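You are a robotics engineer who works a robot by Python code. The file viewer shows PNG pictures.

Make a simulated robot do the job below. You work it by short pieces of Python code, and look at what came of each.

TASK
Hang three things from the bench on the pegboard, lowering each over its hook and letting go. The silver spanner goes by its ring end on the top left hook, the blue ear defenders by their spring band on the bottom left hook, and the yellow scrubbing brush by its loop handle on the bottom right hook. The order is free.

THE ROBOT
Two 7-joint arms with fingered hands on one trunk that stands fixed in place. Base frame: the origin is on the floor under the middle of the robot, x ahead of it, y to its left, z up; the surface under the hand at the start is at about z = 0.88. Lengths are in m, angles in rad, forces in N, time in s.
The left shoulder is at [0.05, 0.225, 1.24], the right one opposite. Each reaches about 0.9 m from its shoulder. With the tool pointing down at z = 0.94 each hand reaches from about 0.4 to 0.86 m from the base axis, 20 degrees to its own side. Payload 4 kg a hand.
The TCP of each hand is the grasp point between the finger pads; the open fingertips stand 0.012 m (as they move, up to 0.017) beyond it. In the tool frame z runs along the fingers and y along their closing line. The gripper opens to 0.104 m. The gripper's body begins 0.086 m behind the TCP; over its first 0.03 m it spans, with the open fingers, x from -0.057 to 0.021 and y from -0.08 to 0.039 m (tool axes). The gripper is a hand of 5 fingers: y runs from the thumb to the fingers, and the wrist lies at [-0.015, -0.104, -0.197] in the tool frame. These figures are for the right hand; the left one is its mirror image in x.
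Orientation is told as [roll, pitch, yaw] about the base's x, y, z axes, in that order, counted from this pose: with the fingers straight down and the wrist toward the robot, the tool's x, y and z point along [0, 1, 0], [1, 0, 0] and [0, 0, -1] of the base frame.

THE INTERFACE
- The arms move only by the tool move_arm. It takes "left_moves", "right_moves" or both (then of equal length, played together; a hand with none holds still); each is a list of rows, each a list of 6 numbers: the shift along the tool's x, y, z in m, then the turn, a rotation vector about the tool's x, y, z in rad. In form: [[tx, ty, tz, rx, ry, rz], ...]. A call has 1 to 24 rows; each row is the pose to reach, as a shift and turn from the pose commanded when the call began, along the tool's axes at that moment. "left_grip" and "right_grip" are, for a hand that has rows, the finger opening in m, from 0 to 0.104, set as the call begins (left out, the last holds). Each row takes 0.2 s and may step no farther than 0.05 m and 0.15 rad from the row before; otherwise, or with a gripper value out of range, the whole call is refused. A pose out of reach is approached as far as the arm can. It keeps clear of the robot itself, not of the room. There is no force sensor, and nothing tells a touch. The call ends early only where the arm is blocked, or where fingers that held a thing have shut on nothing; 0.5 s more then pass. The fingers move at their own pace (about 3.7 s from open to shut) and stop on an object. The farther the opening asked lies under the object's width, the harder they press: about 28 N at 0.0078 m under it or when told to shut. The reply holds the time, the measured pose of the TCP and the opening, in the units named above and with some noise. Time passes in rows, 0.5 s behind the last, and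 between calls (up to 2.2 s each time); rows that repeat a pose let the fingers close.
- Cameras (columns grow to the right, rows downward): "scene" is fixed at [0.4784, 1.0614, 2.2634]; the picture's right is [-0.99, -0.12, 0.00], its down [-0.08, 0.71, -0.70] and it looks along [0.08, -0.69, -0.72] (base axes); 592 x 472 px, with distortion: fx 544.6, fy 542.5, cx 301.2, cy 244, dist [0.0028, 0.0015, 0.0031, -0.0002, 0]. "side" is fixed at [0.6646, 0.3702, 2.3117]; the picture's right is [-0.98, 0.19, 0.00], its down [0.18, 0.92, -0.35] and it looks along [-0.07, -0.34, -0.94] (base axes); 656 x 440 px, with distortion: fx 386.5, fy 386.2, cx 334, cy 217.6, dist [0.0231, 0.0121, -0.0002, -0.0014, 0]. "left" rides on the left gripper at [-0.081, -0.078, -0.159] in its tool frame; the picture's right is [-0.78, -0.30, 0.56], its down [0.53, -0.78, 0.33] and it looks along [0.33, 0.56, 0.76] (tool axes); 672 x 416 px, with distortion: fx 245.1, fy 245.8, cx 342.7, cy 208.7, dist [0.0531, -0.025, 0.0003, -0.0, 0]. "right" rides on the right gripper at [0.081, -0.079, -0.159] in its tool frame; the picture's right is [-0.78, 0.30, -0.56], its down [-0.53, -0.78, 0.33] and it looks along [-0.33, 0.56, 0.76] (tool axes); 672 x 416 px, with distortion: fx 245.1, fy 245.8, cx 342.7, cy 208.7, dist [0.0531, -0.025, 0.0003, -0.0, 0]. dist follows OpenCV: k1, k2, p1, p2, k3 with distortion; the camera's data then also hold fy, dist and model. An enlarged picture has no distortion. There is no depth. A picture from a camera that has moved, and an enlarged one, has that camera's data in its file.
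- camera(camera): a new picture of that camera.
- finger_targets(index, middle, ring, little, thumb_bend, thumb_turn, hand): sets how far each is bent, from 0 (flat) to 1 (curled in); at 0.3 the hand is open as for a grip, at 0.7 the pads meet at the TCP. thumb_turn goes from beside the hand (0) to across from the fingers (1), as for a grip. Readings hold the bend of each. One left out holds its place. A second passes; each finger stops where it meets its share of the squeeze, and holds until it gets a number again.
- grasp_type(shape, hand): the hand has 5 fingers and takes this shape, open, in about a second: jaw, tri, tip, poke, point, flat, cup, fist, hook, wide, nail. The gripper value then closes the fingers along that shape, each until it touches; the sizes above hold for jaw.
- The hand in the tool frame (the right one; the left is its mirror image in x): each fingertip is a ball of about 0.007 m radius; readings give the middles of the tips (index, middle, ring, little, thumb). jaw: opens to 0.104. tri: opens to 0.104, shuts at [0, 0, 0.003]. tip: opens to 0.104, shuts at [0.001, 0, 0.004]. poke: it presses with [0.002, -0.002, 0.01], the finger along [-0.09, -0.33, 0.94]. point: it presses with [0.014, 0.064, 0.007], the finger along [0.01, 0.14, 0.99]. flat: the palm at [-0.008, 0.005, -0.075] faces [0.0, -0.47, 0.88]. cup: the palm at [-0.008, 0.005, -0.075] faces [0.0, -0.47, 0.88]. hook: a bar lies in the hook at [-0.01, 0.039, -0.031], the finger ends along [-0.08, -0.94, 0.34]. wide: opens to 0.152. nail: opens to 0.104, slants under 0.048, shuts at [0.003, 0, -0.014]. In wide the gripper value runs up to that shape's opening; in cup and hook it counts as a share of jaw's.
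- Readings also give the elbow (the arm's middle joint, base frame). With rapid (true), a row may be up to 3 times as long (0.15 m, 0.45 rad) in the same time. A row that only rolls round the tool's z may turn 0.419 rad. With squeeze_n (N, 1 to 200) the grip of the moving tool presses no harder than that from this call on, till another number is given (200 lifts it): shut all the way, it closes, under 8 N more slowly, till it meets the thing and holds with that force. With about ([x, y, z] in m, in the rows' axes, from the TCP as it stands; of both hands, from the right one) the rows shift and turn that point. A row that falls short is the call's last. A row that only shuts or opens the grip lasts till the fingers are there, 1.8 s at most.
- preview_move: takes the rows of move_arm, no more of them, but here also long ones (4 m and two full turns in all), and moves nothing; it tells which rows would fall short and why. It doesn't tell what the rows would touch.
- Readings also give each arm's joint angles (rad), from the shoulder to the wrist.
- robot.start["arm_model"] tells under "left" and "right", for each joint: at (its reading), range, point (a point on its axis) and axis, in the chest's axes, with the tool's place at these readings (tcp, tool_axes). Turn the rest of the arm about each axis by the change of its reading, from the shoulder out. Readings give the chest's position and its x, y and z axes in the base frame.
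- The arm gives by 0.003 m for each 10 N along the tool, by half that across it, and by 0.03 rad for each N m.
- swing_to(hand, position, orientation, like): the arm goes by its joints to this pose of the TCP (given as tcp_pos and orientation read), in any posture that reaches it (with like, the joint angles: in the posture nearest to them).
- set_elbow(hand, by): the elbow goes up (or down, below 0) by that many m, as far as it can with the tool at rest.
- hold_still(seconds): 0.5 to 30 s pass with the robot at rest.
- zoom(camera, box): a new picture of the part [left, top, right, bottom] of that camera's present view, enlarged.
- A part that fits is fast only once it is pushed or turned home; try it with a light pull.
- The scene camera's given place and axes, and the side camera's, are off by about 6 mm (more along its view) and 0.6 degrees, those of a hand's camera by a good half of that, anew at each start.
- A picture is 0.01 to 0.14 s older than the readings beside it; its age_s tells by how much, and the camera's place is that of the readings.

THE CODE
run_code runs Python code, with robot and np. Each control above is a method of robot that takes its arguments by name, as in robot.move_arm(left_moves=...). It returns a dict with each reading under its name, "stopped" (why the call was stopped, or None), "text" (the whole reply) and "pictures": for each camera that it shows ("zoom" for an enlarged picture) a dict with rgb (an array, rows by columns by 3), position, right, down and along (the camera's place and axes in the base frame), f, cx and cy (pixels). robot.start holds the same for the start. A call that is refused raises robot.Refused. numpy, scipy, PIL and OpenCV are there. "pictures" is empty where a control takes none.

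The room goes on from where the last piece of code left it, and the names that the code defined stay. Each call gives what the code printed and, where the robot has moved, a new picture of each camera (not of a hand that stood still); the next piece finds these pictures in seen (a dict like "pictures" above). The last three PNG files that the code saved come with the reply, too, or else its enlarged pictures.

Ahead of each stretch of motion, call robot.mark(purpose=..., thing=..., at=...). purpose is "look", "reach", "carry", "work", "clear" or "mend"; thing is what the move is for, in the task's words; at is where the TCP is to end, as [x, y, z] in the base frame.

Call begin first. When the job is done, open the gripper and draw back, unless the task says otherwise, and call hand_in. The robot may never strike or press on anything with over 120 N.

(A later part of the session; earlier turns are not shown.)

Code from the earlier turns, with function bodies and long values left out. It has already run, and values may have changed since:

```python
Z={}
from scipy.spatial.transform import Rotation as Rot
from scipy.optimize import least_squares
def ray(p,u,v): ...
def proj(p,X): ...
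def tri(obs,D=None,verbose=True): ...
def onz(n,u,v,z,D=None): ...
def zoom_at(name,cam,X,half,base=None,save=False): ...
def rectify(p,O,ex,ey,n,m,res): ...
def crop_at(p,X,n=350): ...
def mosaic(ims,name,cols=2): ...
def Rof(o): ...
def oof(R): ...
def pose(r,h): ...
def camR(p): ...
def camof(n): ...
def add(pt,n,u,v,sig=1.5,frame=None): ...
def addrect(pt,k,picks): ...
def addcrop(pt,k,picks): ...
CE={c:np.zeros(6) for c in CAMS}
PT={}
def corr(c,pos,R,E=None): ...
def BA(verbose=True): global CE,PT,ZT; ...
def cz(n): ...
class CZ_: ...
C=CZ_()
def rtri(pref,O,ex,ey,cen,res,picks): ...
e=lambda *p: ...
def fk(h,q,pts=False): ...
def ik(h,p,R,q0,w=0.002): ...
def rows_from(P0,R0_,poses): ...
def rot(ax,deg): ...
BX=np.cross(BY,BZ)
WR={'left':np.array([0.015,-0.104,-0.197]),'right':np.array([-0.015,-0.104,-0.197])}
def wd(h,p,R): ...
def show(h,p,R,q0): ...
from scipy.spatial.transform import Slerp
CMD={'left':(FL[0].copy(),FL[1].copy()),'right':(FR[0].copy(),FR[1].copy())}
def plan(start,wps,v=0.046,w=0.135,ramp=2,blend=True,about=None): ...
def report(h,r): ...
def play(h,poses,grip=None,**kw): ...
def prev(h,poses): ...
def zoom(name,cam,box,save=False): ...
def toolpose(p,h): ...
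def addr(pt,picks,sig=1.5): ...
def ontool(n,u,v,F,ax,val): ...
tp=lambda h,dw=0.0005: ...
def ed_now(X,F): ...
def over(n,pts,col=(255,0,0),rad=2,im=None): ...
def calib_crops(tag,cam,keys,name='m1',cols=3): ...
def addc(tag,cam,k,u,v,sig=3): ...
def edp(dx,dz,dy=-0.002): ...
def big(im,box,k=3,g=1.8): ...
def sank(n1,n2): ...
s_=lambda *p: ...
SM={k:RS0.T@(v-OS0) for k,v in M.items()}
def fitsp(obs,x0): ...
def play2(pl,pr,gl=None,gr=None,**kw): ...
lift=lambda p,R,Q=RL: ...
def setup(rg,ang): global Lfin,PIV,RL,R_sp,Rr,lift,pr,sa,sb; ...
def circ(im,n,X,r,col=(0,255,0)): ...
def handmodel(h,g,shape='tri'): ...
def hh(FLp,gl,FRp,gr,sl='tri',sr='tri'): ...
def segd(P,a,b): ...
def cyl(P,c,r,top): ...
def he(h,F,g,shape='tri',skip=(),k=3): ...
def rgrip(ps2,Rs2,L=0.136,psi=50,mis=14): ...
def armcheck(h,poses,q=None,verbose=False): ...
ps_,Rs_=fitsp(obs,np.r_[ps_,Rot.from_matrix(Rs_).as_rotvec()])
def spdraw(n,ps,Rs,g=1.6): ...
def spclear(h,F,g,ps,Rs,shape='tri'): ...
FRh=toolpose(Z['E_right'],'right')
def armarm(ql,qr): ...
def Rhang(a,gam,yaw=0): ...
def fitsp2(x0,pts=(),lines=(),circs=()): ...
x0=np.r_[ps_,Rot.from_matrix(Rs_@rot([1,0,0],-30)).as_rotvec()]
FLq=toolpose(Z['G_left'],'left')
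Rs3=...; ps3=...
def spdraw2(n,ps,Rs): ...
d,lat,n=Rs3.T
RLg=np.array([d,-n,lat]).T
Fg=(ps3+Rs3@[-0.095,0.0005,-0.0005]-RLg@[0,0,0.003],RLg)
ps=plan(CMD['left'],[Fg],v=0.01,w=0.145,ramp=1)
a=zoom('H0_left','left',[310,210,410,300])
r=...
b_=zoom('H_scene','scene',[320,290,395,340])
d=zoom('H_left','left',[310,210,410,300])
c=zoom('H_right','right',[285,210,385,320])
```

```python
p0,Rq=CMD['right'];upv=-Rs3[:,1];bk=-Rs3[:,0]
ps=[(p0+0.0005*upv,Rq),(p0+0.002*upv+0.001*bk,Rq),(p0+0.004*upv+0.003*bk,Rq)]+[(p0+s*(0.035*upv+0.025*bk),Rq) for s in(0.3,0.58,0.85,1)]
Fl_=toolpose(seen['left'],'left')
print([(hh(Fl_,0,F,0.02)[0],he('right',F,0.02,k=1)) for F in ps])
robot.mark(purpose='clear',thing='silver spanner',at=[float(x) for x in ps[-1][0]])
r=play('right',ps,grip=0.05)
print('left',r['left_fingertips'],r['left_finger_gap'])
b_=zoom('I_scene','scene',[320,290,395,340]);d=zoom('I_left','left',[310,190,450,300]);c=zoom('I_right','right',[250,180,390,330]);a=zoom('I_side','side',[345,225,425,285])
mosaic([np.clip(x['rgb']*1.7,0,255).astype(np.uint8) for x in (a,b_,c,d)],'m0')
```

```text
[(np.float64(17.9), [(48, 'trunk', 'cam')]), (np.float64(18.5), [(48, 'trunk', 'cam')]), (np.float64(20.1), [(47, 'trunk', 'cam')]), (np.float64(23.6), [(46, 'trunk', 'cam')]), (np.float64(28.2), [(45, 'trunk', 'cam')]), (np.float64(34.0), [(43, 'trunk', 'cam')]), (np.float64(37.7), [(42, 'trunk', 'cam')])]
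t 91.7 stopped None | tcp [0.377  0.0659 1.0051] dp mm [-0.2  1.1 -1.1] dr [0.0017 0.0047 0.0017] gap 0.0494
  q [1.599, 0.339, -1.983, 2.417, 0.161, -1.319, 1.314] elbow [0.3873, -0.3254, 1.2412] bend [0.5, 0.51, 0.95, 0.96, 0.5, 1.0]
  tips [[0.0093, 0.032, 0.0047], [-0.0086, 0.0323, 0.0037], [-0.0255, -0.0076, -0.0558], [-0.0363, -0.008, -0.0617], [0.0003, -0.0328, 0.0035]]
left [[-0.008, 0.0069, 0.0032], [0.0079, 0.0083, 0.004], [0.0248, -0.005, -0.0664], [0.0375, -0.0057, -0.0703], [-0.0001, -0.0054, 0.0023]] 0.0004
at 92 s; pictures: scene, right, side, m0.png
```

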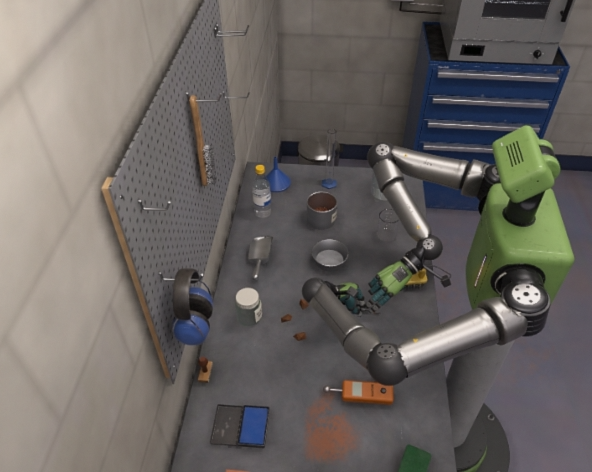

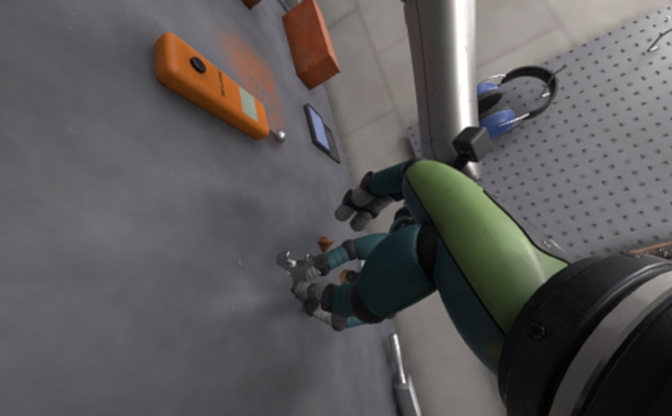

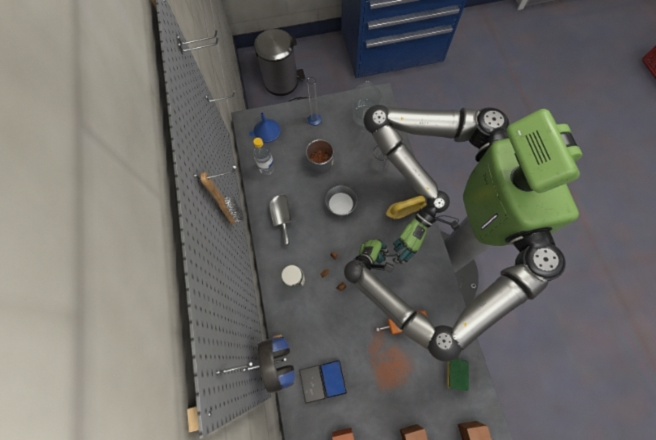

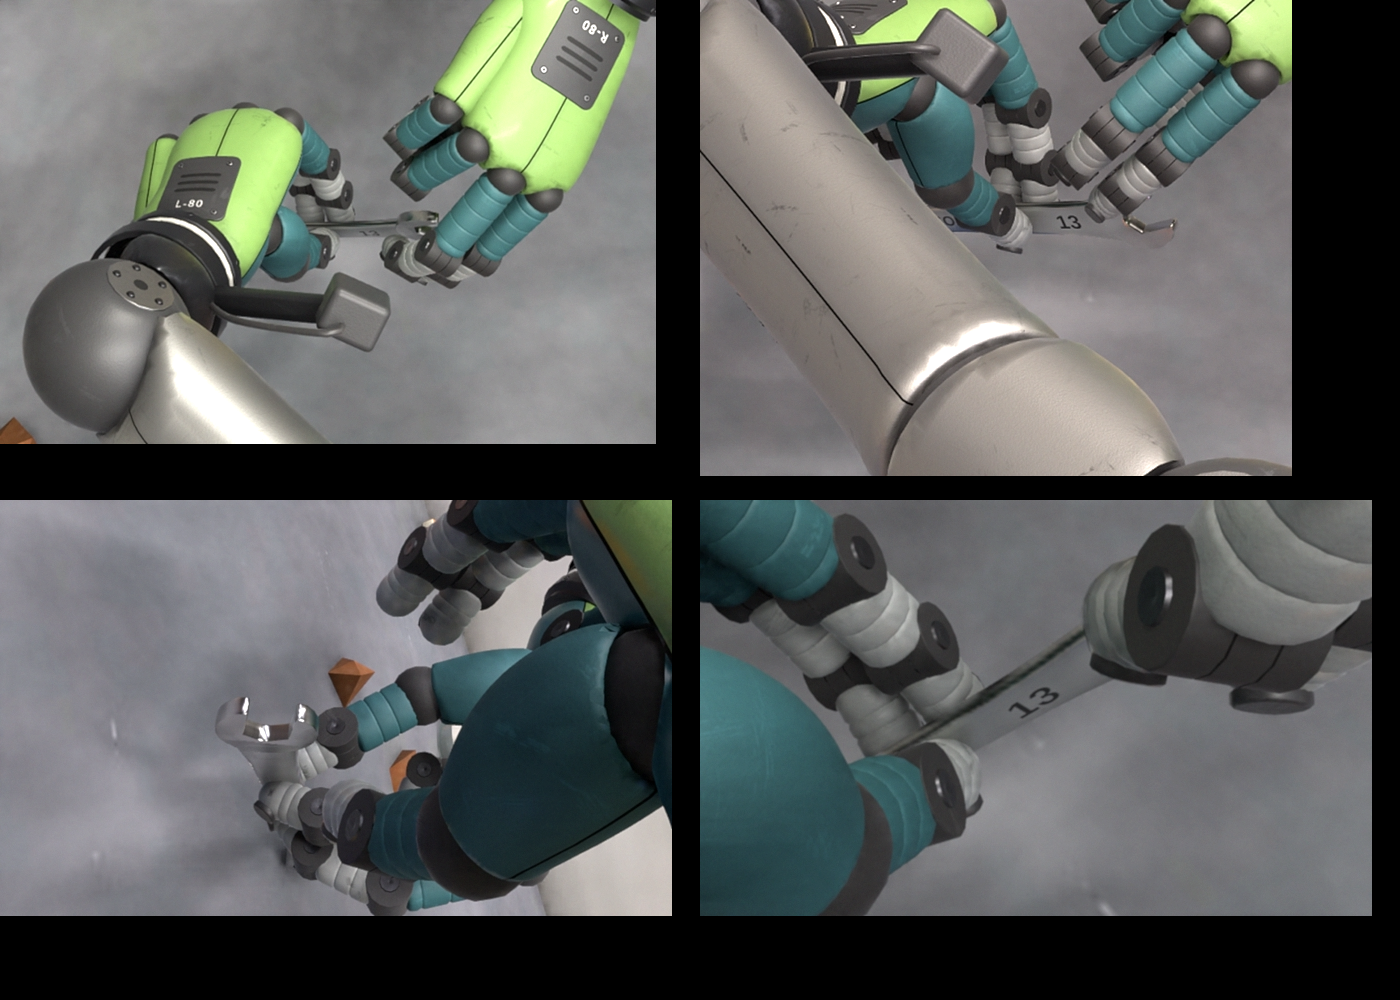

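```python
RG=np.array([0.095,0.003,0.002])
def hp(ring,a,g,yaw):
    R=Rhang(a,g,yaw);return (np.array(ring)-R@RG,R)
for a,ring in((50,PT['h1_tip']+[-0.008,0,0.02]),(33,PT['h1_bend']),(12,PT['h1_bend']+0.012*BX)):
    for yaw in(0,12,25,32):
        print(a,yaw,[round(float(wd('left',*hp(ring,a,g,yaw))),3) for g in(0,10,20,30,45,60)],he('left',hp(ring,a,5,yaw),0.02,k=1))
Fent=hp(PT['h1_tip']+[-0.03,0,0.035],50,35,10)
print('rot',np.degrees(Rot.from_matrix(Fent[1]@CMD['left'][1].T).as_rotvec()))
sl=Slerp([0,1],Rot.from_matrix([CMD['left'][1],Fent[1]]))
W1=(CMD['left'][0]+[0.03,0.03,0.06],sl(0.14).as_matrix())
psL1=plan(CMD['left'],[W1],v=0.015,w=0.07,ramp=2)
psL2=plan(W1,[(np.array([0.62,0.30,1.40]),sl(0.8).as_matrix()),Fent],v=0.04,w=0.135,ramp=2)
print(len(psL1),len(psL2));armcheck('left',psL1+psL2,verbose=True);prev('left',psL1+psL2)
```

```text
50 0 [0.754, 0.719, 0.687, 0.659, 0.63, 0.619] [(89, 'board', 'lit')]
50 12 [0.718, 0.687, 0.66, 0.639, 0.622, 0.625] [(95, 'board', 'lit')]
50 25 [0.688, 0.662, 0.642, 0.63, 0.628, 0.644] [(99, 'board', 'lit')]
50 32 [0.677, 0.654, 0.638, 0.631, 0.636, 0.66] [(99, 'board', 'mid_tip')]
33 0 [0.725, 0.694, 0.667, 0.643, 0.618, 0.609] [(56, 'board', 'mid')]
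33 12 [0.688, 0.66, 0.637, 0.62, 0.608, 0.614] [(61, 'board', 'mid')]
33 25 [0.656, 0.633, 0.617, 0.609, 0.611, 0.631] [(65, 'board', 'mid')]
33 32 [0.644, 0.624, 0.612, 0.608, 0.618, 0.645] [(64, 'board', 'mid')]
12 0 [0.727, 0.706, 0.687, 0.672, 0.658, 0.654] [(10, 'board', 'mid')]
12 12 [0.688, 0.67, 0.657, 0.648, 0.646, 0.655] [(16, 'board', 'mid')]
12 25 [0.654, 0.64, 0.633, 0.632, 0.642, 0.665] [(23, 'board', 'mid')]
12 32 [0.64, 0.629, 0.625, 0.628, 0.644, 0.674] [(25, 'board', 'mid')]
rot [ 79.4344 -97.568  -15.0474]
7 21
left arm clearance [(79, 'trunk'), (180, 'meter'), (191, 'table'), (268, 'board')] q end [ 2.37  0.48 -1.99  0.95  0.98 -1.15 -1.54] limit margin [0.56 0.88 0.58 0.84 0.61 0.32 1.46] max step 0.12 elbow [0.2772 0.371  1.4635]
[[ 1.43  0.52 -1.73  1.5   2.26 -1.3  -0.91]
 [ 1.46  0.53 -1.73  1.52  2.23 -1.3  -0.89]
 [ 1.5   0.53 -1.74  1.55  2.2  -1.31 -0.85]
 [ 1.55  0.54 -1.75  1.57  2.17 -1.32 -0.83]
 [ 1.59  0.54 -1.76  1.59  2.14 -1.33 -0.8 ]
 [ 1.62  0.54 -1.76  1.6   2.12 -1.33 -0.78]
 [ 1.63  0.54 -1.76  1.61  2.11 -1.34 -0.77]
 [ 1.66  0.55 -1.77  1.62  2.09 -1.35 -0.76]
 [ 1.72  0.55 -1.77  1.64  2.06 -1.39 -0.74]
 [ 1.81  0.56 -1.77  1.66  2.02 -1.44 -0.72]
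 [ 1.88  0.57 -1.78  1.67  1.97 -1.49 -0.71]
 [ 1.96  0.57 -1.78  1.68  1.92 -1.54 -0.72]
 [ 2.02  0.57 -1.79  1.67  1.87 -1.59 -0.74]
 [ 2.09  0.57 -1.8   1.67  1.81 -1.63 -0.77]
 [ 2.14  0.57 -1.81  1.66  1.74 -1.66 -0.81]
 [ 2.2   0.57 -1.82  1.64  1.67 -1.68 -0.86]
 [ 2.24  0.57 -1.84  1.63  1.59 -1.69 -0.91]
 [ 2.28  0.57 -1.86  1.61  1.5  -1.69 -0.97]
 [ 2.32  0.58 -1.89  1.59  1.41 -1.67 -1.02]
 [ 2.35  0.58 -1.91  1.57  1.32 -1.64 -1.08]
 [ 2.38  0.59 -1.94  1.54  1.24 -1.59 -1.13]
 [ 2.39  0.58 -1.95  1.47  1.18 -1.55 -1.21]
 [ 2.4   0.57 -1.96  1.39  1.13 -1.49 -1.28]
 [ 2.41  0.56 -1.97  1.3   1.08 -1.42 -1.34]
 [ 2.4   0.54 -1.98  1.2   1.04 -1.34 -1.41]
 [ 2.39  0.52 -1.99  1.09  1.   -1.25 -1.47]
 [ 2.38  0.5  -1.99  1.    0.99 -1.19 -1.52]
 [ 2.37  0.48 -1.99  0.95  0.98 -1.15 -1.54]]
28 rows; every row is in reach
left fingertips at the last pose, as now bent (base frame): [[0.725, 0.416, 1.579], [0.734, 0.405, 1.587], [0.697, 0.343, 1.58], [0.701, 0.332, 1.585], [0.72, 0.41, 1.593]]
at 92 s; pictures: scene, side
```

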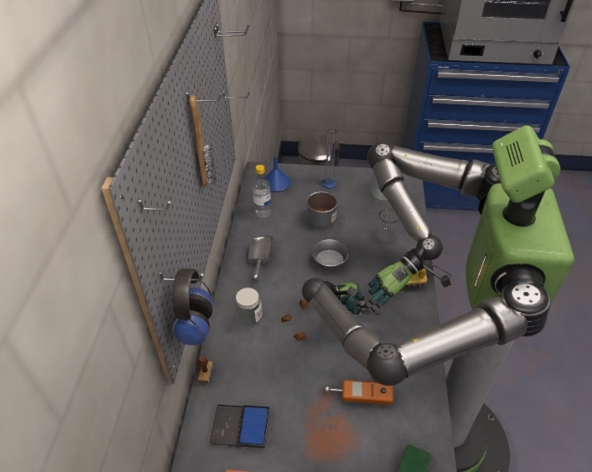

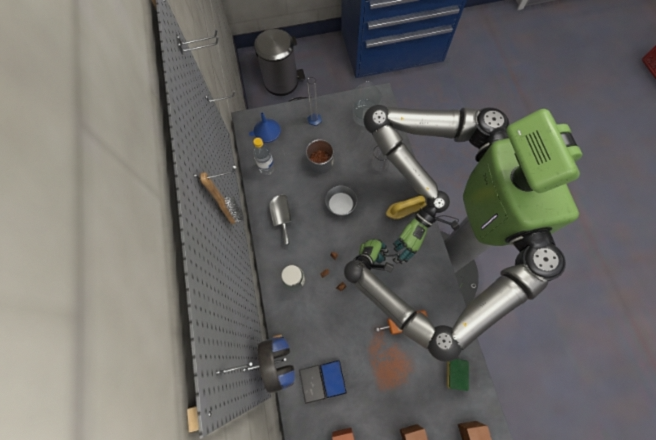

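```python
Zold=dict(CE)
B1=np.array([0.3005,-0.1215,0.9587])+[0.0002,0,-0.0015];B2=np.array([0.2485,-0.1294,0.9585])+[0.0002,0,-0.0015]
ba=(B1-B2)*[1,1,0];ba/=np.linalg.norm(ba);bb=np.cross([0,0,1],ba);RBr=np.array([ba,bb,[0,0,1]]).T
BO_=np.array([0.2243,-0.1333,0.957]) # bar axis over the rear post
print(np.degrees(np.arctan2(ba[1],ba[0])))
def brpts():
    t=np.linspace(0,2*np.pi,17)[:-1];P=[]
    for x in(0.025,0.05,0.075): P+=[[x,0.0137*np.cos(a),0.0085*np.sin(a)] for a in t]
    for x in(0.0,0.1175): P+=[[x+0.0095*np.cos(a),0.0115*np.sin(a),-0.0415] for a in t]
    return np.array(P)
zoom('br2_side','side',[375,180,440,235])
ims=[over(n,BO_+brpts()@RBr.T,rad=1.3) for n in('br_scene','br2_side','br_right','g2_left')]
mosaic(ims,'m0')
R_br=np.array([-ba,bb,[0,0,-1]]).T;R_br=rot(ba,14)@R_br;print(R_br[:,2])
GB=BO_+0.062*ba
F_br=(GB-R_br@[0,0,0.003],R_br);F_brpre=(F_br[0]+[0,0,0.045],R_br)
psR=plan(CMD['right'],[(np.array([0.335,-0.03,1.035]),Slerp([0,1],Rot.from_matrix([CMD['right'][1],R_br]))(0.5).as_matrix()),F_brpre],v=0.025,w=0.1,ramp=2)
psL=[CMD['left']]*4+psL1
print(len(psR),len(psL))
for i in range(max(len(psR),len(psL))):
    a=psL[min(i,len(psL)-1)];b=psR[min(i,len(psR)-1)]
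    Rs=a[1]@np.array([[1,0,0],[0,0,1],[0,-1,0]]).T
    print(hh(a,0,b,0.05)[0],spclear('right',b,0.05,a[0]+a[1]@RG,Rs),he('right',b,0.05))
armcheck('right',psR+[F_br]);prev('right',psR+[F_br]);print(he('right',F_br,0.05,skip=('brush',)))
```

```text
8.638494691446079
[-0.0363  0.2392 -0.9703]
12 11
36.8 (26.2, 'th_tip') [(42, 'trunk', 'cam'), (108, 'table', 'th_tip'), (133, 'brush', 'th')]
43.8 (36.4, 'idx_tip') [(41, 'trunk', 'cam'), (115, 'table', 'th_tip'), (124, 'brush', 'th')]
46.1 (42.2, 'idx_tip') [(41, 'trunk', 'cam'), (110, 'brush', 'th'), (124, 'table', 'th_tip')]
52.0 (52.6, 'idx_tip') [(43, 'trunk', 'cam'), (98, 'brush', 'th_tip'), (130, 'table', 'th_tip')]
60.8 (65.5, 'idx_tip') [(45, 'trunk', 'cam'), (84, 'brush', 'th_tip'), (134, 'table', 'th_tip')]
73.6 (81.4, 'mid_tip') [(48, 'trunk', 'cam'), (71, 'brush', 'th_tip'), (135, 'table', 'th_tip')]
91.3 (99.4, 'mid_tip') [(55, 'trunk', 'cam'), (59, 'brush', 'th_tip'), (134, 'table', 'th_tip')]
111.4 (121.9, 'mid') [(48, 'brush', 'th_tip'), (70, 'trunk', 'cam'), (130, 'table', 'th_tip')]
130.8 (145.3, 'mid') [(39, 'brush', 'th_tip'), (90, 'trunk', 'cam'), (124, 'table', 'th_tip')]
151.3 (169.2, 'mid') [(33, 'brush', 'th_tip'), (111, 'trunk', 'cam'), (116, 'table', 'th_tip')]
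165.0 (184.9, 'mid') [(31, 'brush', 'th_tip'), (109, 'table', 'th_tip'), (124, 'trunk', 'cam')]
171.2 (191.3, 'mid') [(31, 'brush', 'th_tip'), (106, 'table', 'th_tip'), (131, 'trunk', 'cam')]
ik err 0.00777838795210872
ik err 0.009863647748746728
ik err 0.008206062230637546
ik err 0.0037750214144486017
right arm clearance [(71, 'trunk'), (112, 'beaker'), (156, 'brush'), (161, 'jug')] q end [ 1.78  1.19 -2.24  2.35  2.15 -0.53 -1.15] limit margin [0.69 0.77 0.   0.   0.67 0.73 1.7 ] max step 0.76 elbow [ 0.1936 -0.5444  1.2573]
13 rows; right hand would fall short: row 4, 5, 6, 7, 8, 9, 10 (row 4: joint 4 at its end (1 is at the shoulder); short by 0.023 m and 0.087 rad; another posture of the arm reaches the last pose)
right fingertips at the last pose, as now bent (base frame): [[0.272, -0.094, 0.963], [0.29, -0.092, 0.964], [0.313, -0.141, 1.013], [0.325, -0.142, 1.018], [0.29, -0.156, 0.949]]
[(61, 'table', 'th_tip'), (97, 'beaker', 'wrist'), (131, 'trunk', 'cam')]
at 92 s; pictures: scene, side, m0.png
```

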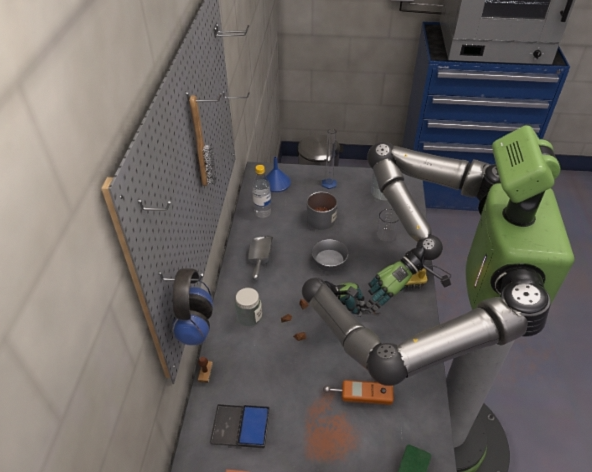

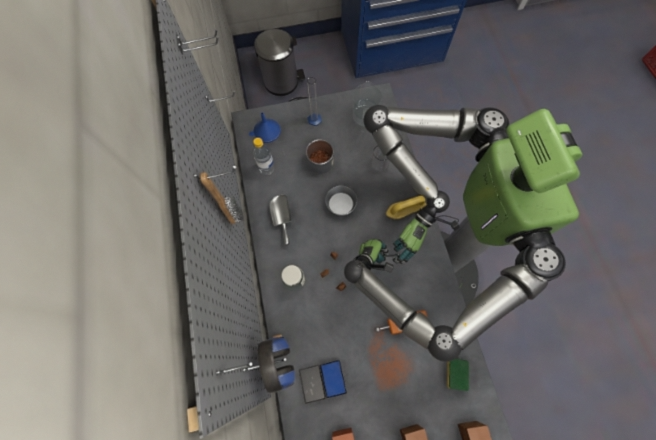

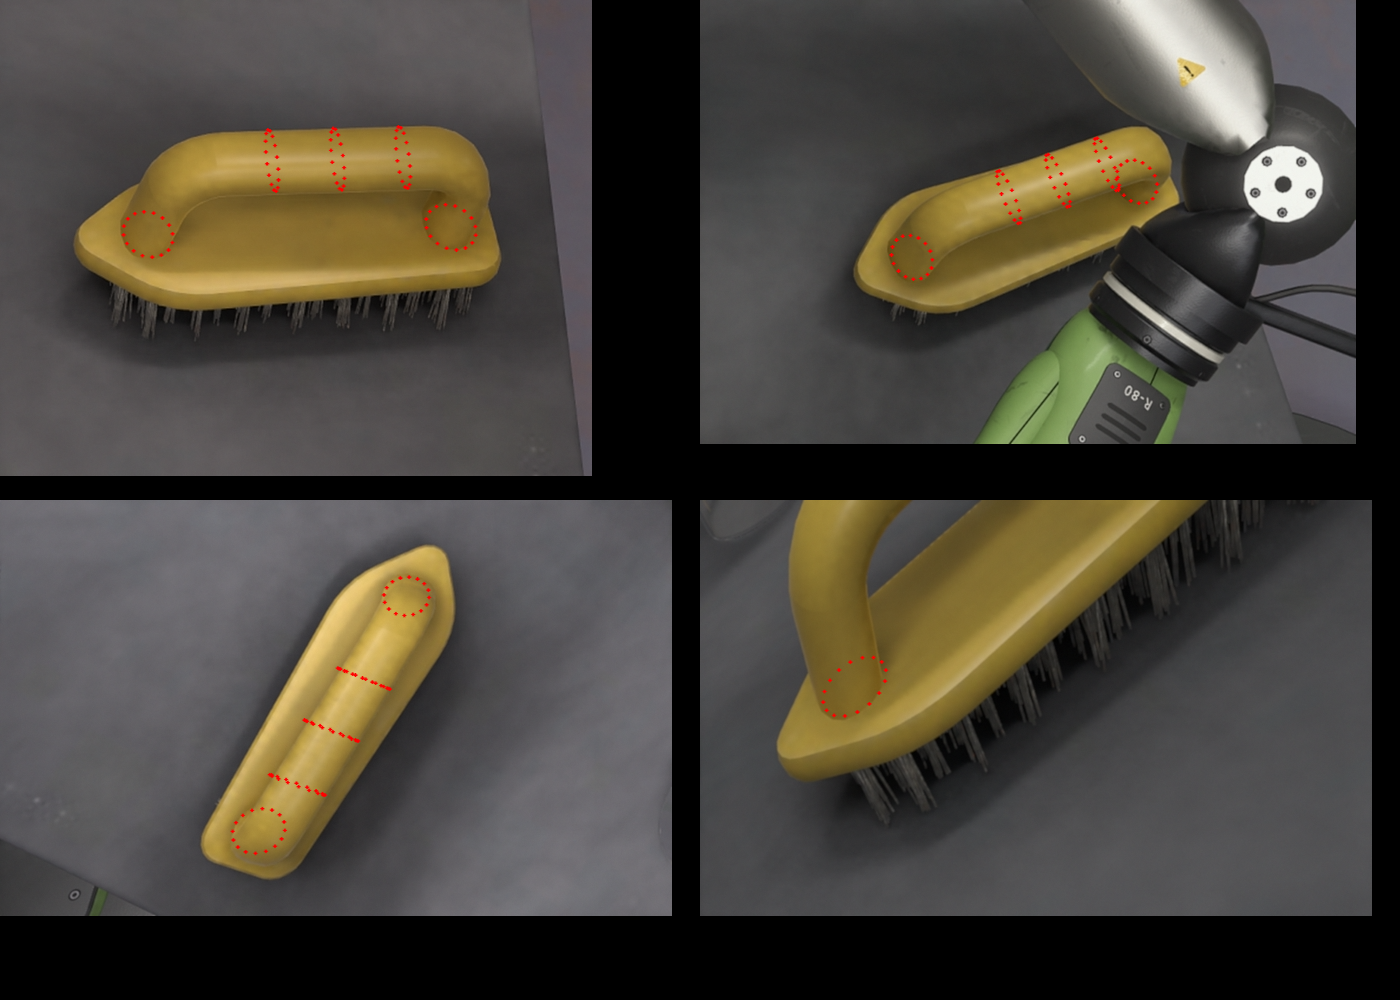

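```python
W1=(CMD['left'][0]+[0.06,0.035,0.06],sl(0.12).as_matrix())
psL1=plan(CMD['left'],[(CMD['left'][0]+[0.025,0.005,0.018],sl(0.04).as_matrix()),W1],v=0.014,w=0.07,ramp=2)
slr=Slerp([0,1],Rot.from_matrix([CMD['right'][1],R_br]))
F_brpre=(F_br[0]+[0,0,0.04],R_br)
Rm_=slr(0.6).as_matrix()
psR=plan(CMD['right'],[(np.array([0.315,-0.15,1.15])-Rm_@WR['right'],Rm_),F_brpre],v=0.022,w=0.1,ramp=2,about=WR['right'])
psR=[CMD['right']]*2+psR;psL=psL1
print(len(psR),len(psL))
for i in range(max(len(psR),len(psL))):
    a=psL[min(i,len(psL)-1)];b=psR[min(i,len(psR)-1)]
    Rs=a[1]@np.array([[1,0,0],[0,0,1],[0,-1,0]]).T
    print(np.round(b[0],3),round(wd('right',*b),3),hh(a,0,b,0.05)[0],spclear('right',b,0.05,a[0]+a[1]@RG,Rs),he('right',b,0.05))
qb=armcheck('right',psR+[F_br],verbose=True);prev('right',psR+[F_br])
```

```text
16 9
[0.377 0.065 1.006] 0.279 35.2 (18.4, 'th_tip') [(42, 'trunk', 'cam'), (104, 'table', 'th_tip'), (138, 'brush', 'th')]
[0.377 0.065 1.006] 0.279 39.5 (19.8, 'th_tip') [(42, 'trunk', 'cam'), (104, 'table', 'th_tip'), (138, 'brush', 'th')]
[0.378 0.063 1.004] 0.28 42.9 (22.0, 'idx_tip') [(45, 'trunk', 'cam'), (102, 'table', 'th_tip'), (136, 'brush', 'th')]
[0.38  0.059 1.001] 0.282 41.9 (8.1, 'mid_tip') [(51, 'trunk', 'cam'), (99, 'table', 'th_tip'), (131, 'brush', 'th')]
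[0.381 0.052 0.997] 0.284 37.3 (-7.1, 'mid_tip') [(60, 'trunk', 'cam'), (95, 'table', 'th_tip'), (123, 'brush', 'th')]
[0.381 0.043 0.993] 0.287 36.3 (3.2, 'mid') [(67, 'trunk', 'cam'), (92, 'table', 'th_tip'), (113, 'brush', 'th')]
[0.377 0.032 0.99 ] 0.29 42.5 (19.9, 'mid') [(74, 'trunk', 'cam'), (90, 'table', 'th_tip'), (101, 'brush', 'th')]
[0.369 0.019 0.988] 0.291 55.3 (41.9, 'mid') [(78, 'trunk', 'cam'), (86, 'brush', 'th'), (88, 'table', 'th_tip')]
[0.357 0.002 0.986] 0.291 73.3 (65.6, 'mid') [(69, 'brush', 'th'), (79, 'trunk', 'cam'), (87, 'table', 'th_tip')]
[ 0.344 -0.017  0.986] 0.288 92.2 (88.7, 'mid') [(51, 'brush', 'th'), (78, 'trunk', 'cam'), (87, 'table', 'th_tip')]
[ 0.332 -0.037  0.988] 0.285 111.6 (111.9, 'mid') [(35, 'brush', 'th_tip'), (78, 'trunk', 'cam'), (88, 'table', 'th_tip')]
[ 0.321 -0.058  0.99 ] 0.284 132.0 (135.8, 'mid') [(19, 'brush', 'th_tip'), (85, 'trunk', 'cam'), (90, 'table', 'th_tip')]
[ 0.309 -0.08   0.993] 0.284 153.2 (160.3, 'mid') [(10, 'brush', 'th_tip'), (93, 'table', 'th_tip'), (97, 'trunk', 'cam')]
[ 0.297 -0.102  0.996] 0.284 175.1 (185.5, 'mid') [(13, 'brush', 'th_tip'), (97, 'table', 'th_tip'), (113, 'trunk', 'cam')]
[ 0.29  -0.117  0.999] 0.285 190.1 (202.6, 'mid') [(21, 'brush', 'th_tip'), (99, 'table', 'th_tip'), (125, 'trunk', 'cam')]
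[ 0.286 -0.125  1.   ] 0.286 197.7 (211.3, 'mid') [(27, 'brush', 'th_tip'), (101, 'table', 'th_tip'), (130, 'beaker', 'wrist')]
right arm clearance [(68, 'trunk'), (112, 'beaker'), (141, 'brush'), (157, 'jug')] q end [ 1.71  1.21 -2.16  2.35  2.11 -0.56 -1.12] limit margin [0.92 0.74 0.11 0.1  0.71 0.68 1.69] max step 1.33 elbow [ 0.1892 -0.5467  1.2476]
[[ 1.6   0.34 -1.98  2.42  0.16 -1.32  1.31]
 [ 1.6   0.34 -1.98  2.42  0.16 -1.32  1.31]
 [ 1.61  0.36 -1.99  2.42  0.17 -1.27  1.3 ]
 [ 1.62  0.4  -2.    2.41  0.17 -1.17  1.28]
 [ 1.65  0.47 -2.02  2.4   0.19 -1.02  1.24]
 [ 1.69  0.53 -2.05  2.39  0.22 -0.87  1.2 ]
 [ 1.73  0.59 -2.09  2.38  0.25 -0.71  1.15]
 [ 1.79  0.64 -2.15  2.38  0.29 -0.55  1.1 ]
 [ 1.86  0.68 -2.24  2.38  0.32 -0.39  1.05]
 [ 1.95  0.72 -2.34  2.39  0.34 -0.25  1.02]
 [ 2.04  0.75 -2.45  2.4   0.35 -0.12  0.99]
 [ 1.95  0.92 -2.33  2.4   1.58 -0.21 -0.33]
 [ 1.85  1.06 -2.2   2.4   1.88 -0.38 -0.71]
 [ 1.81  1.16 -2.15  2.4   2.04 -0.51 -0.91]
 [ 1.8   1.22 -2.13  2.4   2.12 -0.6  -1.  ]
 [ 1.8   1.25 -2.12  2.39  2.15 -0.64 -1.05]
 [ 1.71  1.21 -2.16  2.35  2.11 -0.56 -1.12]]
17 rows; every row is in reach
right fingertips at the last pose, as now bent (base frame): [[0.272, -0.094, 0.963], [0.29, -0.092, 0.964], [0.313, -0.141, 1.013], [0.325, -0.142, 1.018], [0.29, -0.156, 0.949]]
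at 92 s; pictures: scene, side
```

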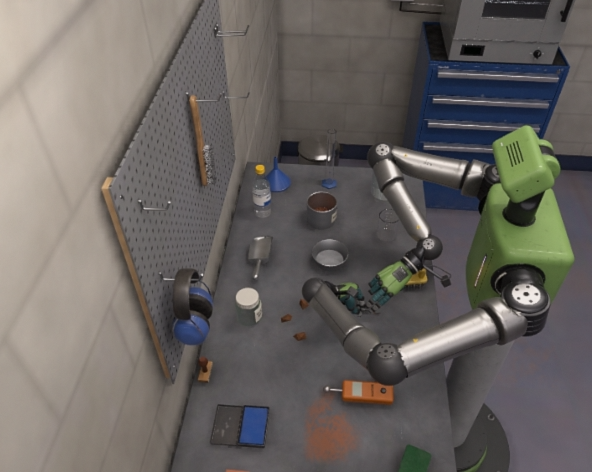

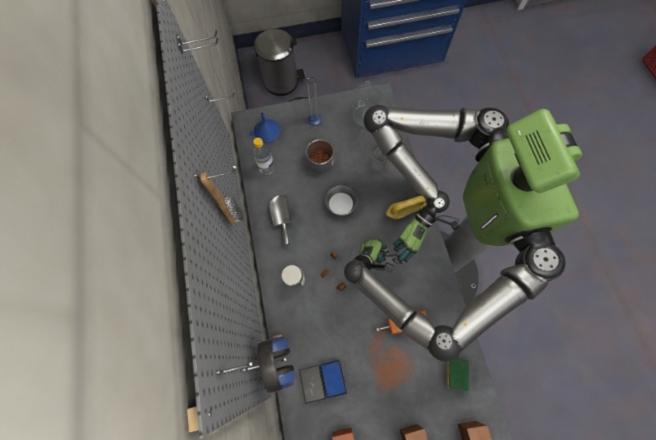

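```python
W1=(CMD['left'][0]+[0.09,0.035,0.06],sl(0.26).as_matrix())
psL1=plan(CMD['left'],[(CMD['left'][0]+[0.045,0.005,0.012],sl(0.15).as_matrix()),W1],v=0.015,w=0.085,ramp=2)
for a in psL1:
    Rs=a[1]@np.array([[1,0,0],[0,0,1],[0,-1,0]]).T
    print(np.round(a[0]+a[1]@RG,3),hh(a,0,CMD['right'],0.05)[0],spclear('right',CMD['right'],0.05,a[0]+a[1]@RG,Rs),he('left',a,0,k=2))
armcheck('left',psL1);prev('left',psL1)
```

```text
[0.502 0.028 0.894] 35.6 (19.4, 'th_tip') [(44, 'table', 'mid_tip'), (148, 'brush', 'mid')]
[0.511 0.029 0.898] 40.0 (21.7, 'th_tip') [(44, 'table', 'mid_tip'), (152, 'brush', 'idx')]
[0.525 0.031 0.905] 46.5 (26.5, 'th_tip') [(47, 'table', 'mid_tip'), (156, 'bowl', 'rng')]
[0.538 0.034 0.913] 52.1 (32.5, 'th_tip') [(51, 'table', 'mid_tip'), (155, 'bowl', 'rng')]
[0.551 0.037 0.921] 56.2 (35.0, 'mid_tip') [(55, 'table', 'mid_tip'), (155, 'bowl', 'rng')]
[0.564 0.041 0.932] 62.1 (31.9, 'mid_tip') [(63, 'table', 'mid_tip'), (159, 'bowl', 'mid')]
[0.575 0.047 0.944] 66.2 (29.0, 'mid_tip') [(72, 'table', 'mid_tip'), (164, 'bowl', 'mid')]
[0.584 0.054 0.957] 69.2 (28.3, 'mid_tip') [(82, 'table', 'mid_tip'), (172, 'bowl', 'mid')]
[0.592 0.061 0.97 ] 72.2 (29.9, 'mid_tip') [(92, 'table', 'mid_tip'), (181, 'bowl', 'mid')]
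[0.597 0.065 0.978] 74.5 (32.4, 'mid_tip') [(100, 'table', 'mid_tip'), (187, 'bowl', 'mid')]
[0.599 0.068 0.983] 75.8 (34.1, 'mid_tip') [(103, 'table', 'mid_tip'), (189, 'meter', 'th_tip')]
left arm clearance [(75, 'trunk'), (179, 'meter'), (188, 'table'), (277, 'board')] q end [ 1.71  0.43 -1.84  1.5   1.94 -1.34 -0.77] limit margin [1.25 0.82 0.73 1.01 0.61 0.66 2.09] max step 0.05 elbow [0.3743 0.3518 1.2809]
11 rows; every row is in reach
left fingertips at the last pose, as now bent (base frame): [[0.498, 0.086, 0.994], [0.514, 0.082, 0.991], [0.535, 0.056, 1.056], [0.547, 0.052, 1.058], [0.509, 0.095, 1.0]]
at 92 s; pictures: scene, side
```

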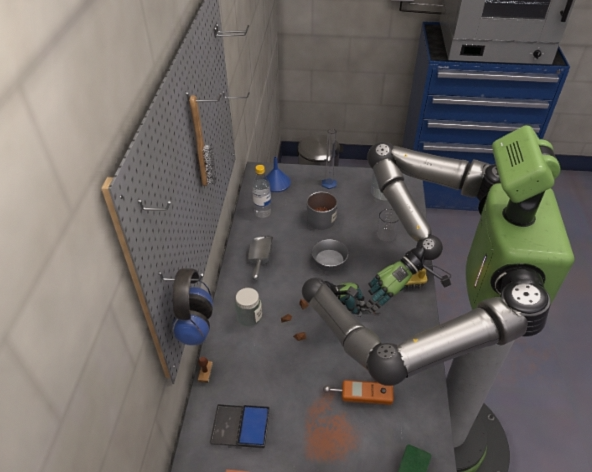

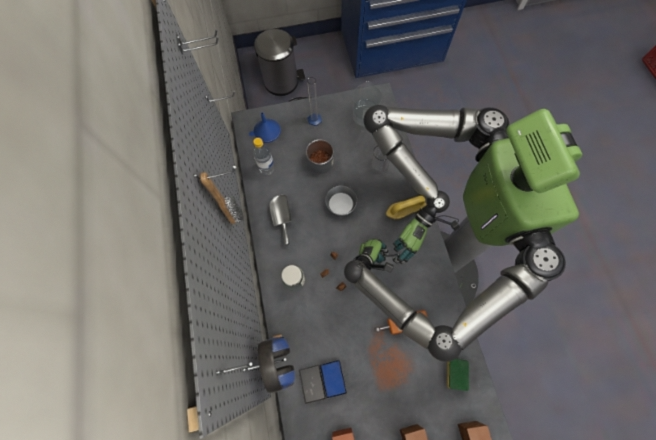

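```python
robot.mark(purpose='carry',thing='silver spanner',at=[0.80,0.36,1.49])
r=play('left',psL1)
Fc=toolpose(robot.camera(camera='left')['pictures']['left'],'left')
b_=zoom_at('J_scene','scene',Fc[0]+Fc[1]@[0.02,0,0],30);a=zoom_at('J_side','side',Fc[0]+Fc[1]@[0.02,0,0],25);d=zoom('J_left','left',[310,190,450,300]);c=zoom('J2_left','left',[230,270,310,335])
mosaic([np.clip(x['rgb']*1.7,0,255).astype(np.uint8) for x in (a,b_,c,d)],'m0')
```

```text
t 94.2 stopped None | tcp [0.5086 0.088  1.0008] dp mm [ 0.5 -0.9  1.4] dr [ 0.0001 -0.0011  0.0013] gap 0.0004
  q [1.707, 0.428, -1.827, 1.506, 1.93, -1.351, -0.763] elbow [0.374, 0.3507, 1.2749] bend [0.69, 0.69, 1.0, 1.0, 0.7, 1.0]
  tips [[-0.0097, 0.0054, 0.0032], [0.0102, 0.0078, 0.004], [0.0248, -0.005, -0.0664], [0.0375, -0.0057, -0.0703], [0.0019, -0.0054, 0.0016]]
at 94 s; pictures: scene, left, side, m0.png
```

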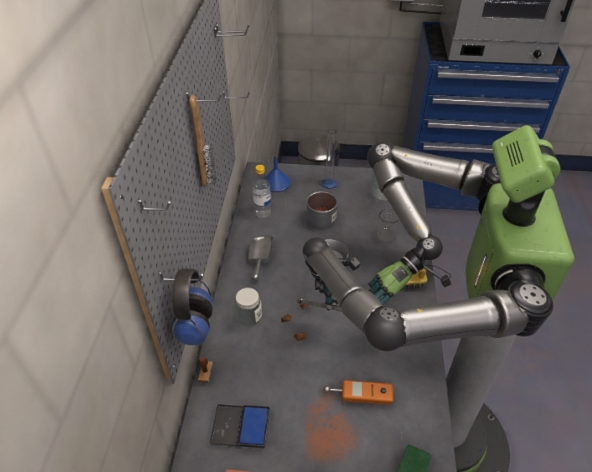

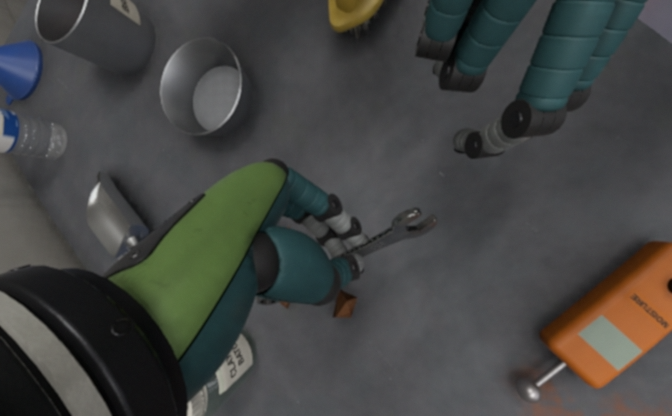

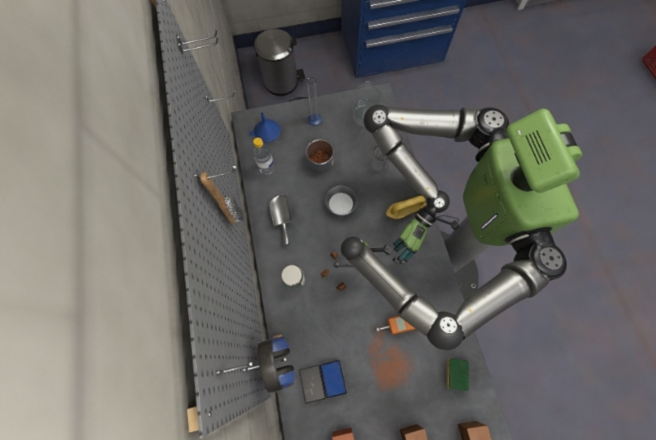

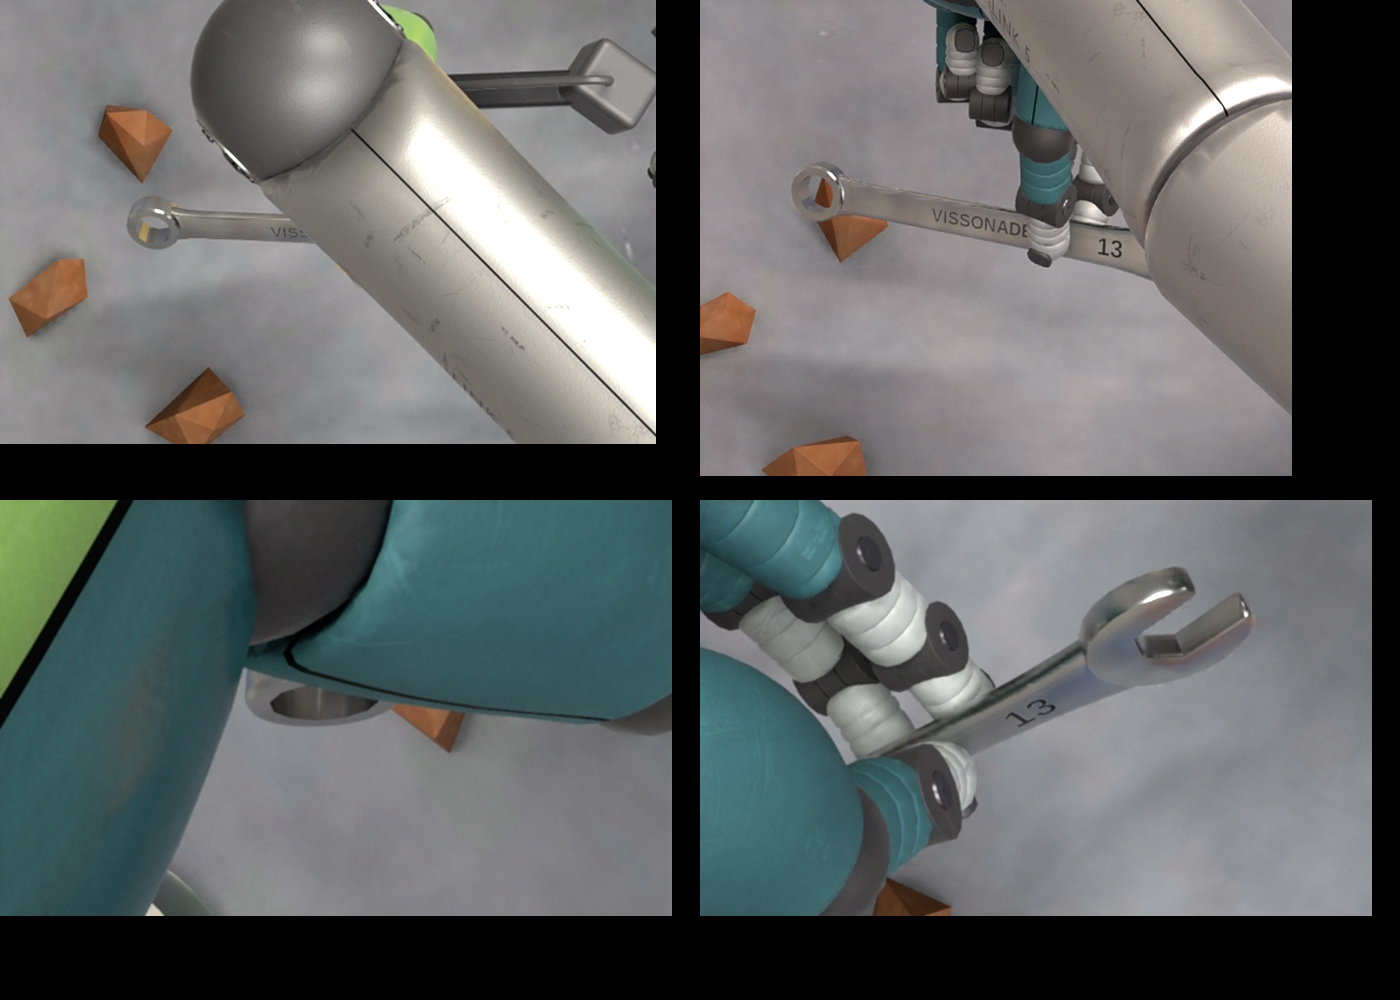

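```python
TS=np.array([[1,0,0],[0,0,1],[0,-1,0]]).T
x0=np.r_[Fc[0]+Fc[1]@RG,Rot.from_matrix(Fc[1]@TS).as_rotvec()]
ps4,Rs4=fitsp2(x0,pts=[('ring','J_scene',116,194,1),('ring','J_side',154,230,1.5),('13','J_scene',410,247,1),('V','J_scene',237,215,1.5),('V','J_side',276,232,1.5),('13','J_left',331,212,2),('ring','J2_left',315,203,5),('j1','J_left',492,88,4),('j2','J_left',548,114,4)])
def inhand(ps,Rs,F):
    print('ring tool',F[1].T@(ps-F[0]),'rot vs nominal deg',np.degrees(Rot.from_matrix(F[1].T@Rs@TS.T).as_rotvec()))
    for L in(0.085,0.095,0.105): print('  ',L,F[1].T@(ps+Rs@[-L,0,-0.0007]-F[0]))
    return F[1].T@(ps-F[0]),F[1].T@Rs
Fc=toolpose(Z['J_left'],'left');RGm,RSm=inhand(ps4,Rs4,Fc)
d=zoom('J3_left','left',[310,190,450,300])
mosaic([spdraw2('J_side',ps4,Rs4),spdraw2('J_scene',ps4,Rs4),np.clip(Z['I_left']['rgb']*1.8,0,255).astype(np.uint8),spdraw2('J3_left',ps4,Rs4)],'m0')
```

```text
res [-0.6 -0.3 -1.4 -0.1  0.5  0.1  0.6 -0.   0.4 -0.5  0.1  0.3  2.9  0.1 -0.5  0.2  0.1  0.1] sd [0.0003 0.0004 0.0007 0.0682 0.0083 0.0104]
ring tool [0.0958 0.0108 0.0076] rot vs nominal deg [ 9.523  -1.7082  6.0939]
   0.085 [0.0112 0.0027 0.0045]
   0.095 [0.0013 0.0016 0.0041]
   0.105 [-0.0087  0.0006  0.0037]
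at 94 s; pictures: m0.png
```

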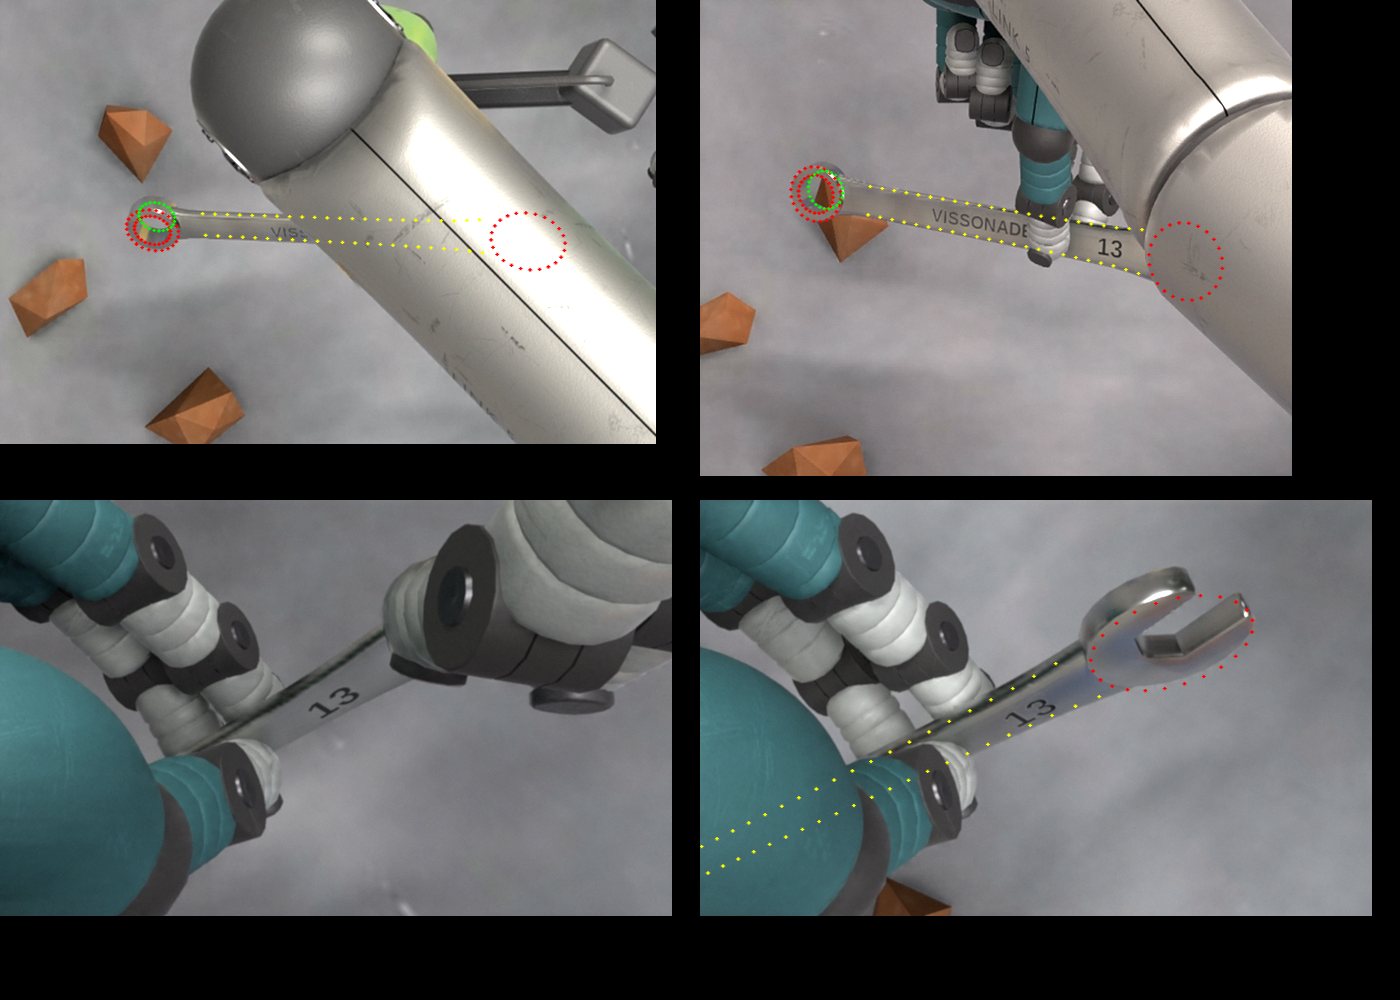

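```python
def hp(ring,a,g,yaw):
    R=Rhang(a,g,yaw)@TS@RSm.T;return (np.array(ring)-R@RGm,R)
T1=PT['h1_tip'];Bd=PT['h1_bend'];tdir=(T1-Bd)/np.linalg.norm(T1-Bd);print(tdir,np.linalg.norm(T1-Bd))
Fent=hp(T1+[-0.016,0,0.026],52,35,8);print(wd('left',*Fent))
sl=Slerp([0,1],Rot.from_matrix([CMD['left'][1],Fent[1]]))
Rm_=sl(0.85).as_matrix()
ps=plan(CMD['left'],[(np.array([0.715,0.31,1.575])-Rm_@RGm,Rm_),Fent],v=0.041,w=0.11,ramp=3,about=RGm)
for a in ps[::2]: print(np.round(a[0]+a[1]@RGm,3),hh(a,0,CMD['right'],0.05)[0],he('left',a,0,k=2))
armcheck('left',ps);t=robot.preview_move(left_moves=rows_from(*CMD['left'],ps))['text'];print(len(ps),t)
if t.startswith('every row') and min(hh(a,0,CMD['right'],0.05)[0] for a in ps)>30:
    r=play('left',ps)
    b_=zoom('K_scene','scene',[135,170,225,235]);a=zoom('K_side','side',[210,335,310,405]);d=zoom('K_left','left',[310,190,450,300]);c=zoom('K2_left','left',[230,270,310,335])
    mosaic([np.clip(x['rgb']*1.4,0,255).astype(np.uint8) for x in (a,b_,c,d)],'m0')
```

```text
[-0.3995 -0.0091  0.9167] 0.019446430502077314
0.6325073598453584
[0.598 0.067 0.984] 74.3 [(112, 'table', 'mid_tip'), (191, 'meter', 'th_tip')]
[0.599 0.081 1.032] 74.2 [(156, 'table', 'mid_tip'), (204, 'meter', 'th_tip')]
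[0.602 0.106 1.109] 105.1 [(225, 'table', 'idx_tip'), (236, 'meter', 'idx_tip')]
[0.608 0.132 1.185] 147.3 [(255, 'trunk', 'cam'), (279, 'meter', 'idx_tip')]
[0.617 0.159 1.261] 203.9 [(245, 'trunk', 'cam'), (308, 'board', 'lit')]
[0.63  0.189 1.335] 265.8 [(243, 'trunk', 'cam'), (295, 'board', 'lit')]
[0.648 0.221 1.407] 327.7 [(252, 'trunk', 'cam'), (276, 'board', 'lit')]
[0.67  0.255 1.477] 392.0 [(251, 'board', 'lit'), (275, 'trunk', 'cam')]
[0.699 0.291 1.543] 459.6 [(218, 'board', 'lit'), (314, 'trunk', 'cam')]
[0.741 0.326 1.599] 504.4 [(167, 'board', 'mid_tip'), (357, 'trunk', 'wrist')]
[0.783 0.344 1.622] 528.4 [(120, 'board', 'mid_tip'), (401, 'trunk', 'wrist')]
left arm clearance [(76, 'trunk'), (272, 'board'), (288, 'meter'), (305, 'table')] q end [ 2.35  0.5  -1.88  0.88  1.13 -1.13 -1.67] limit margin [0.51 0.84 0.69 0.85 0.93 0.27 1.33] max step 0.12 elbow [0.2803 0.3756 1.4572]
22 every row is in reach
left fingertips at the last pose, as now bent (base frame): [[0.733, 0.414, 1.569], [0.744, 0.401, 1.579], [0.699, 0.344, 1.581], [0.702, 0.333, 1.587], [0.73, 0.408, 1.584]]
t 99.2 stopped None | tcp [0.7317 0.4079 1.5776] dp mm [-0.   1.1 -0.3] dr [0.0016 0.0015 0.0027] gap 0.0014
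  q [2.337, 0.506, -1.855, 0.89, 1.105, -1.141, -1.67] elbow [0.2801, 0.3781, 1.4555] bend [0.71, 0.71, 1.0, 1.0, 0.7, 1.0]
  tips [[-0.0046, 0.005, 0.0039], [0.0108, 0.0082, 0.0029], [0.0248, -0.005, -0.0664], [0.0375, -0.0057, -0.0703], [0.0047, -0.0082, 0.0027]]
at 99 s; pictures: scene, left, side, m0.png
```

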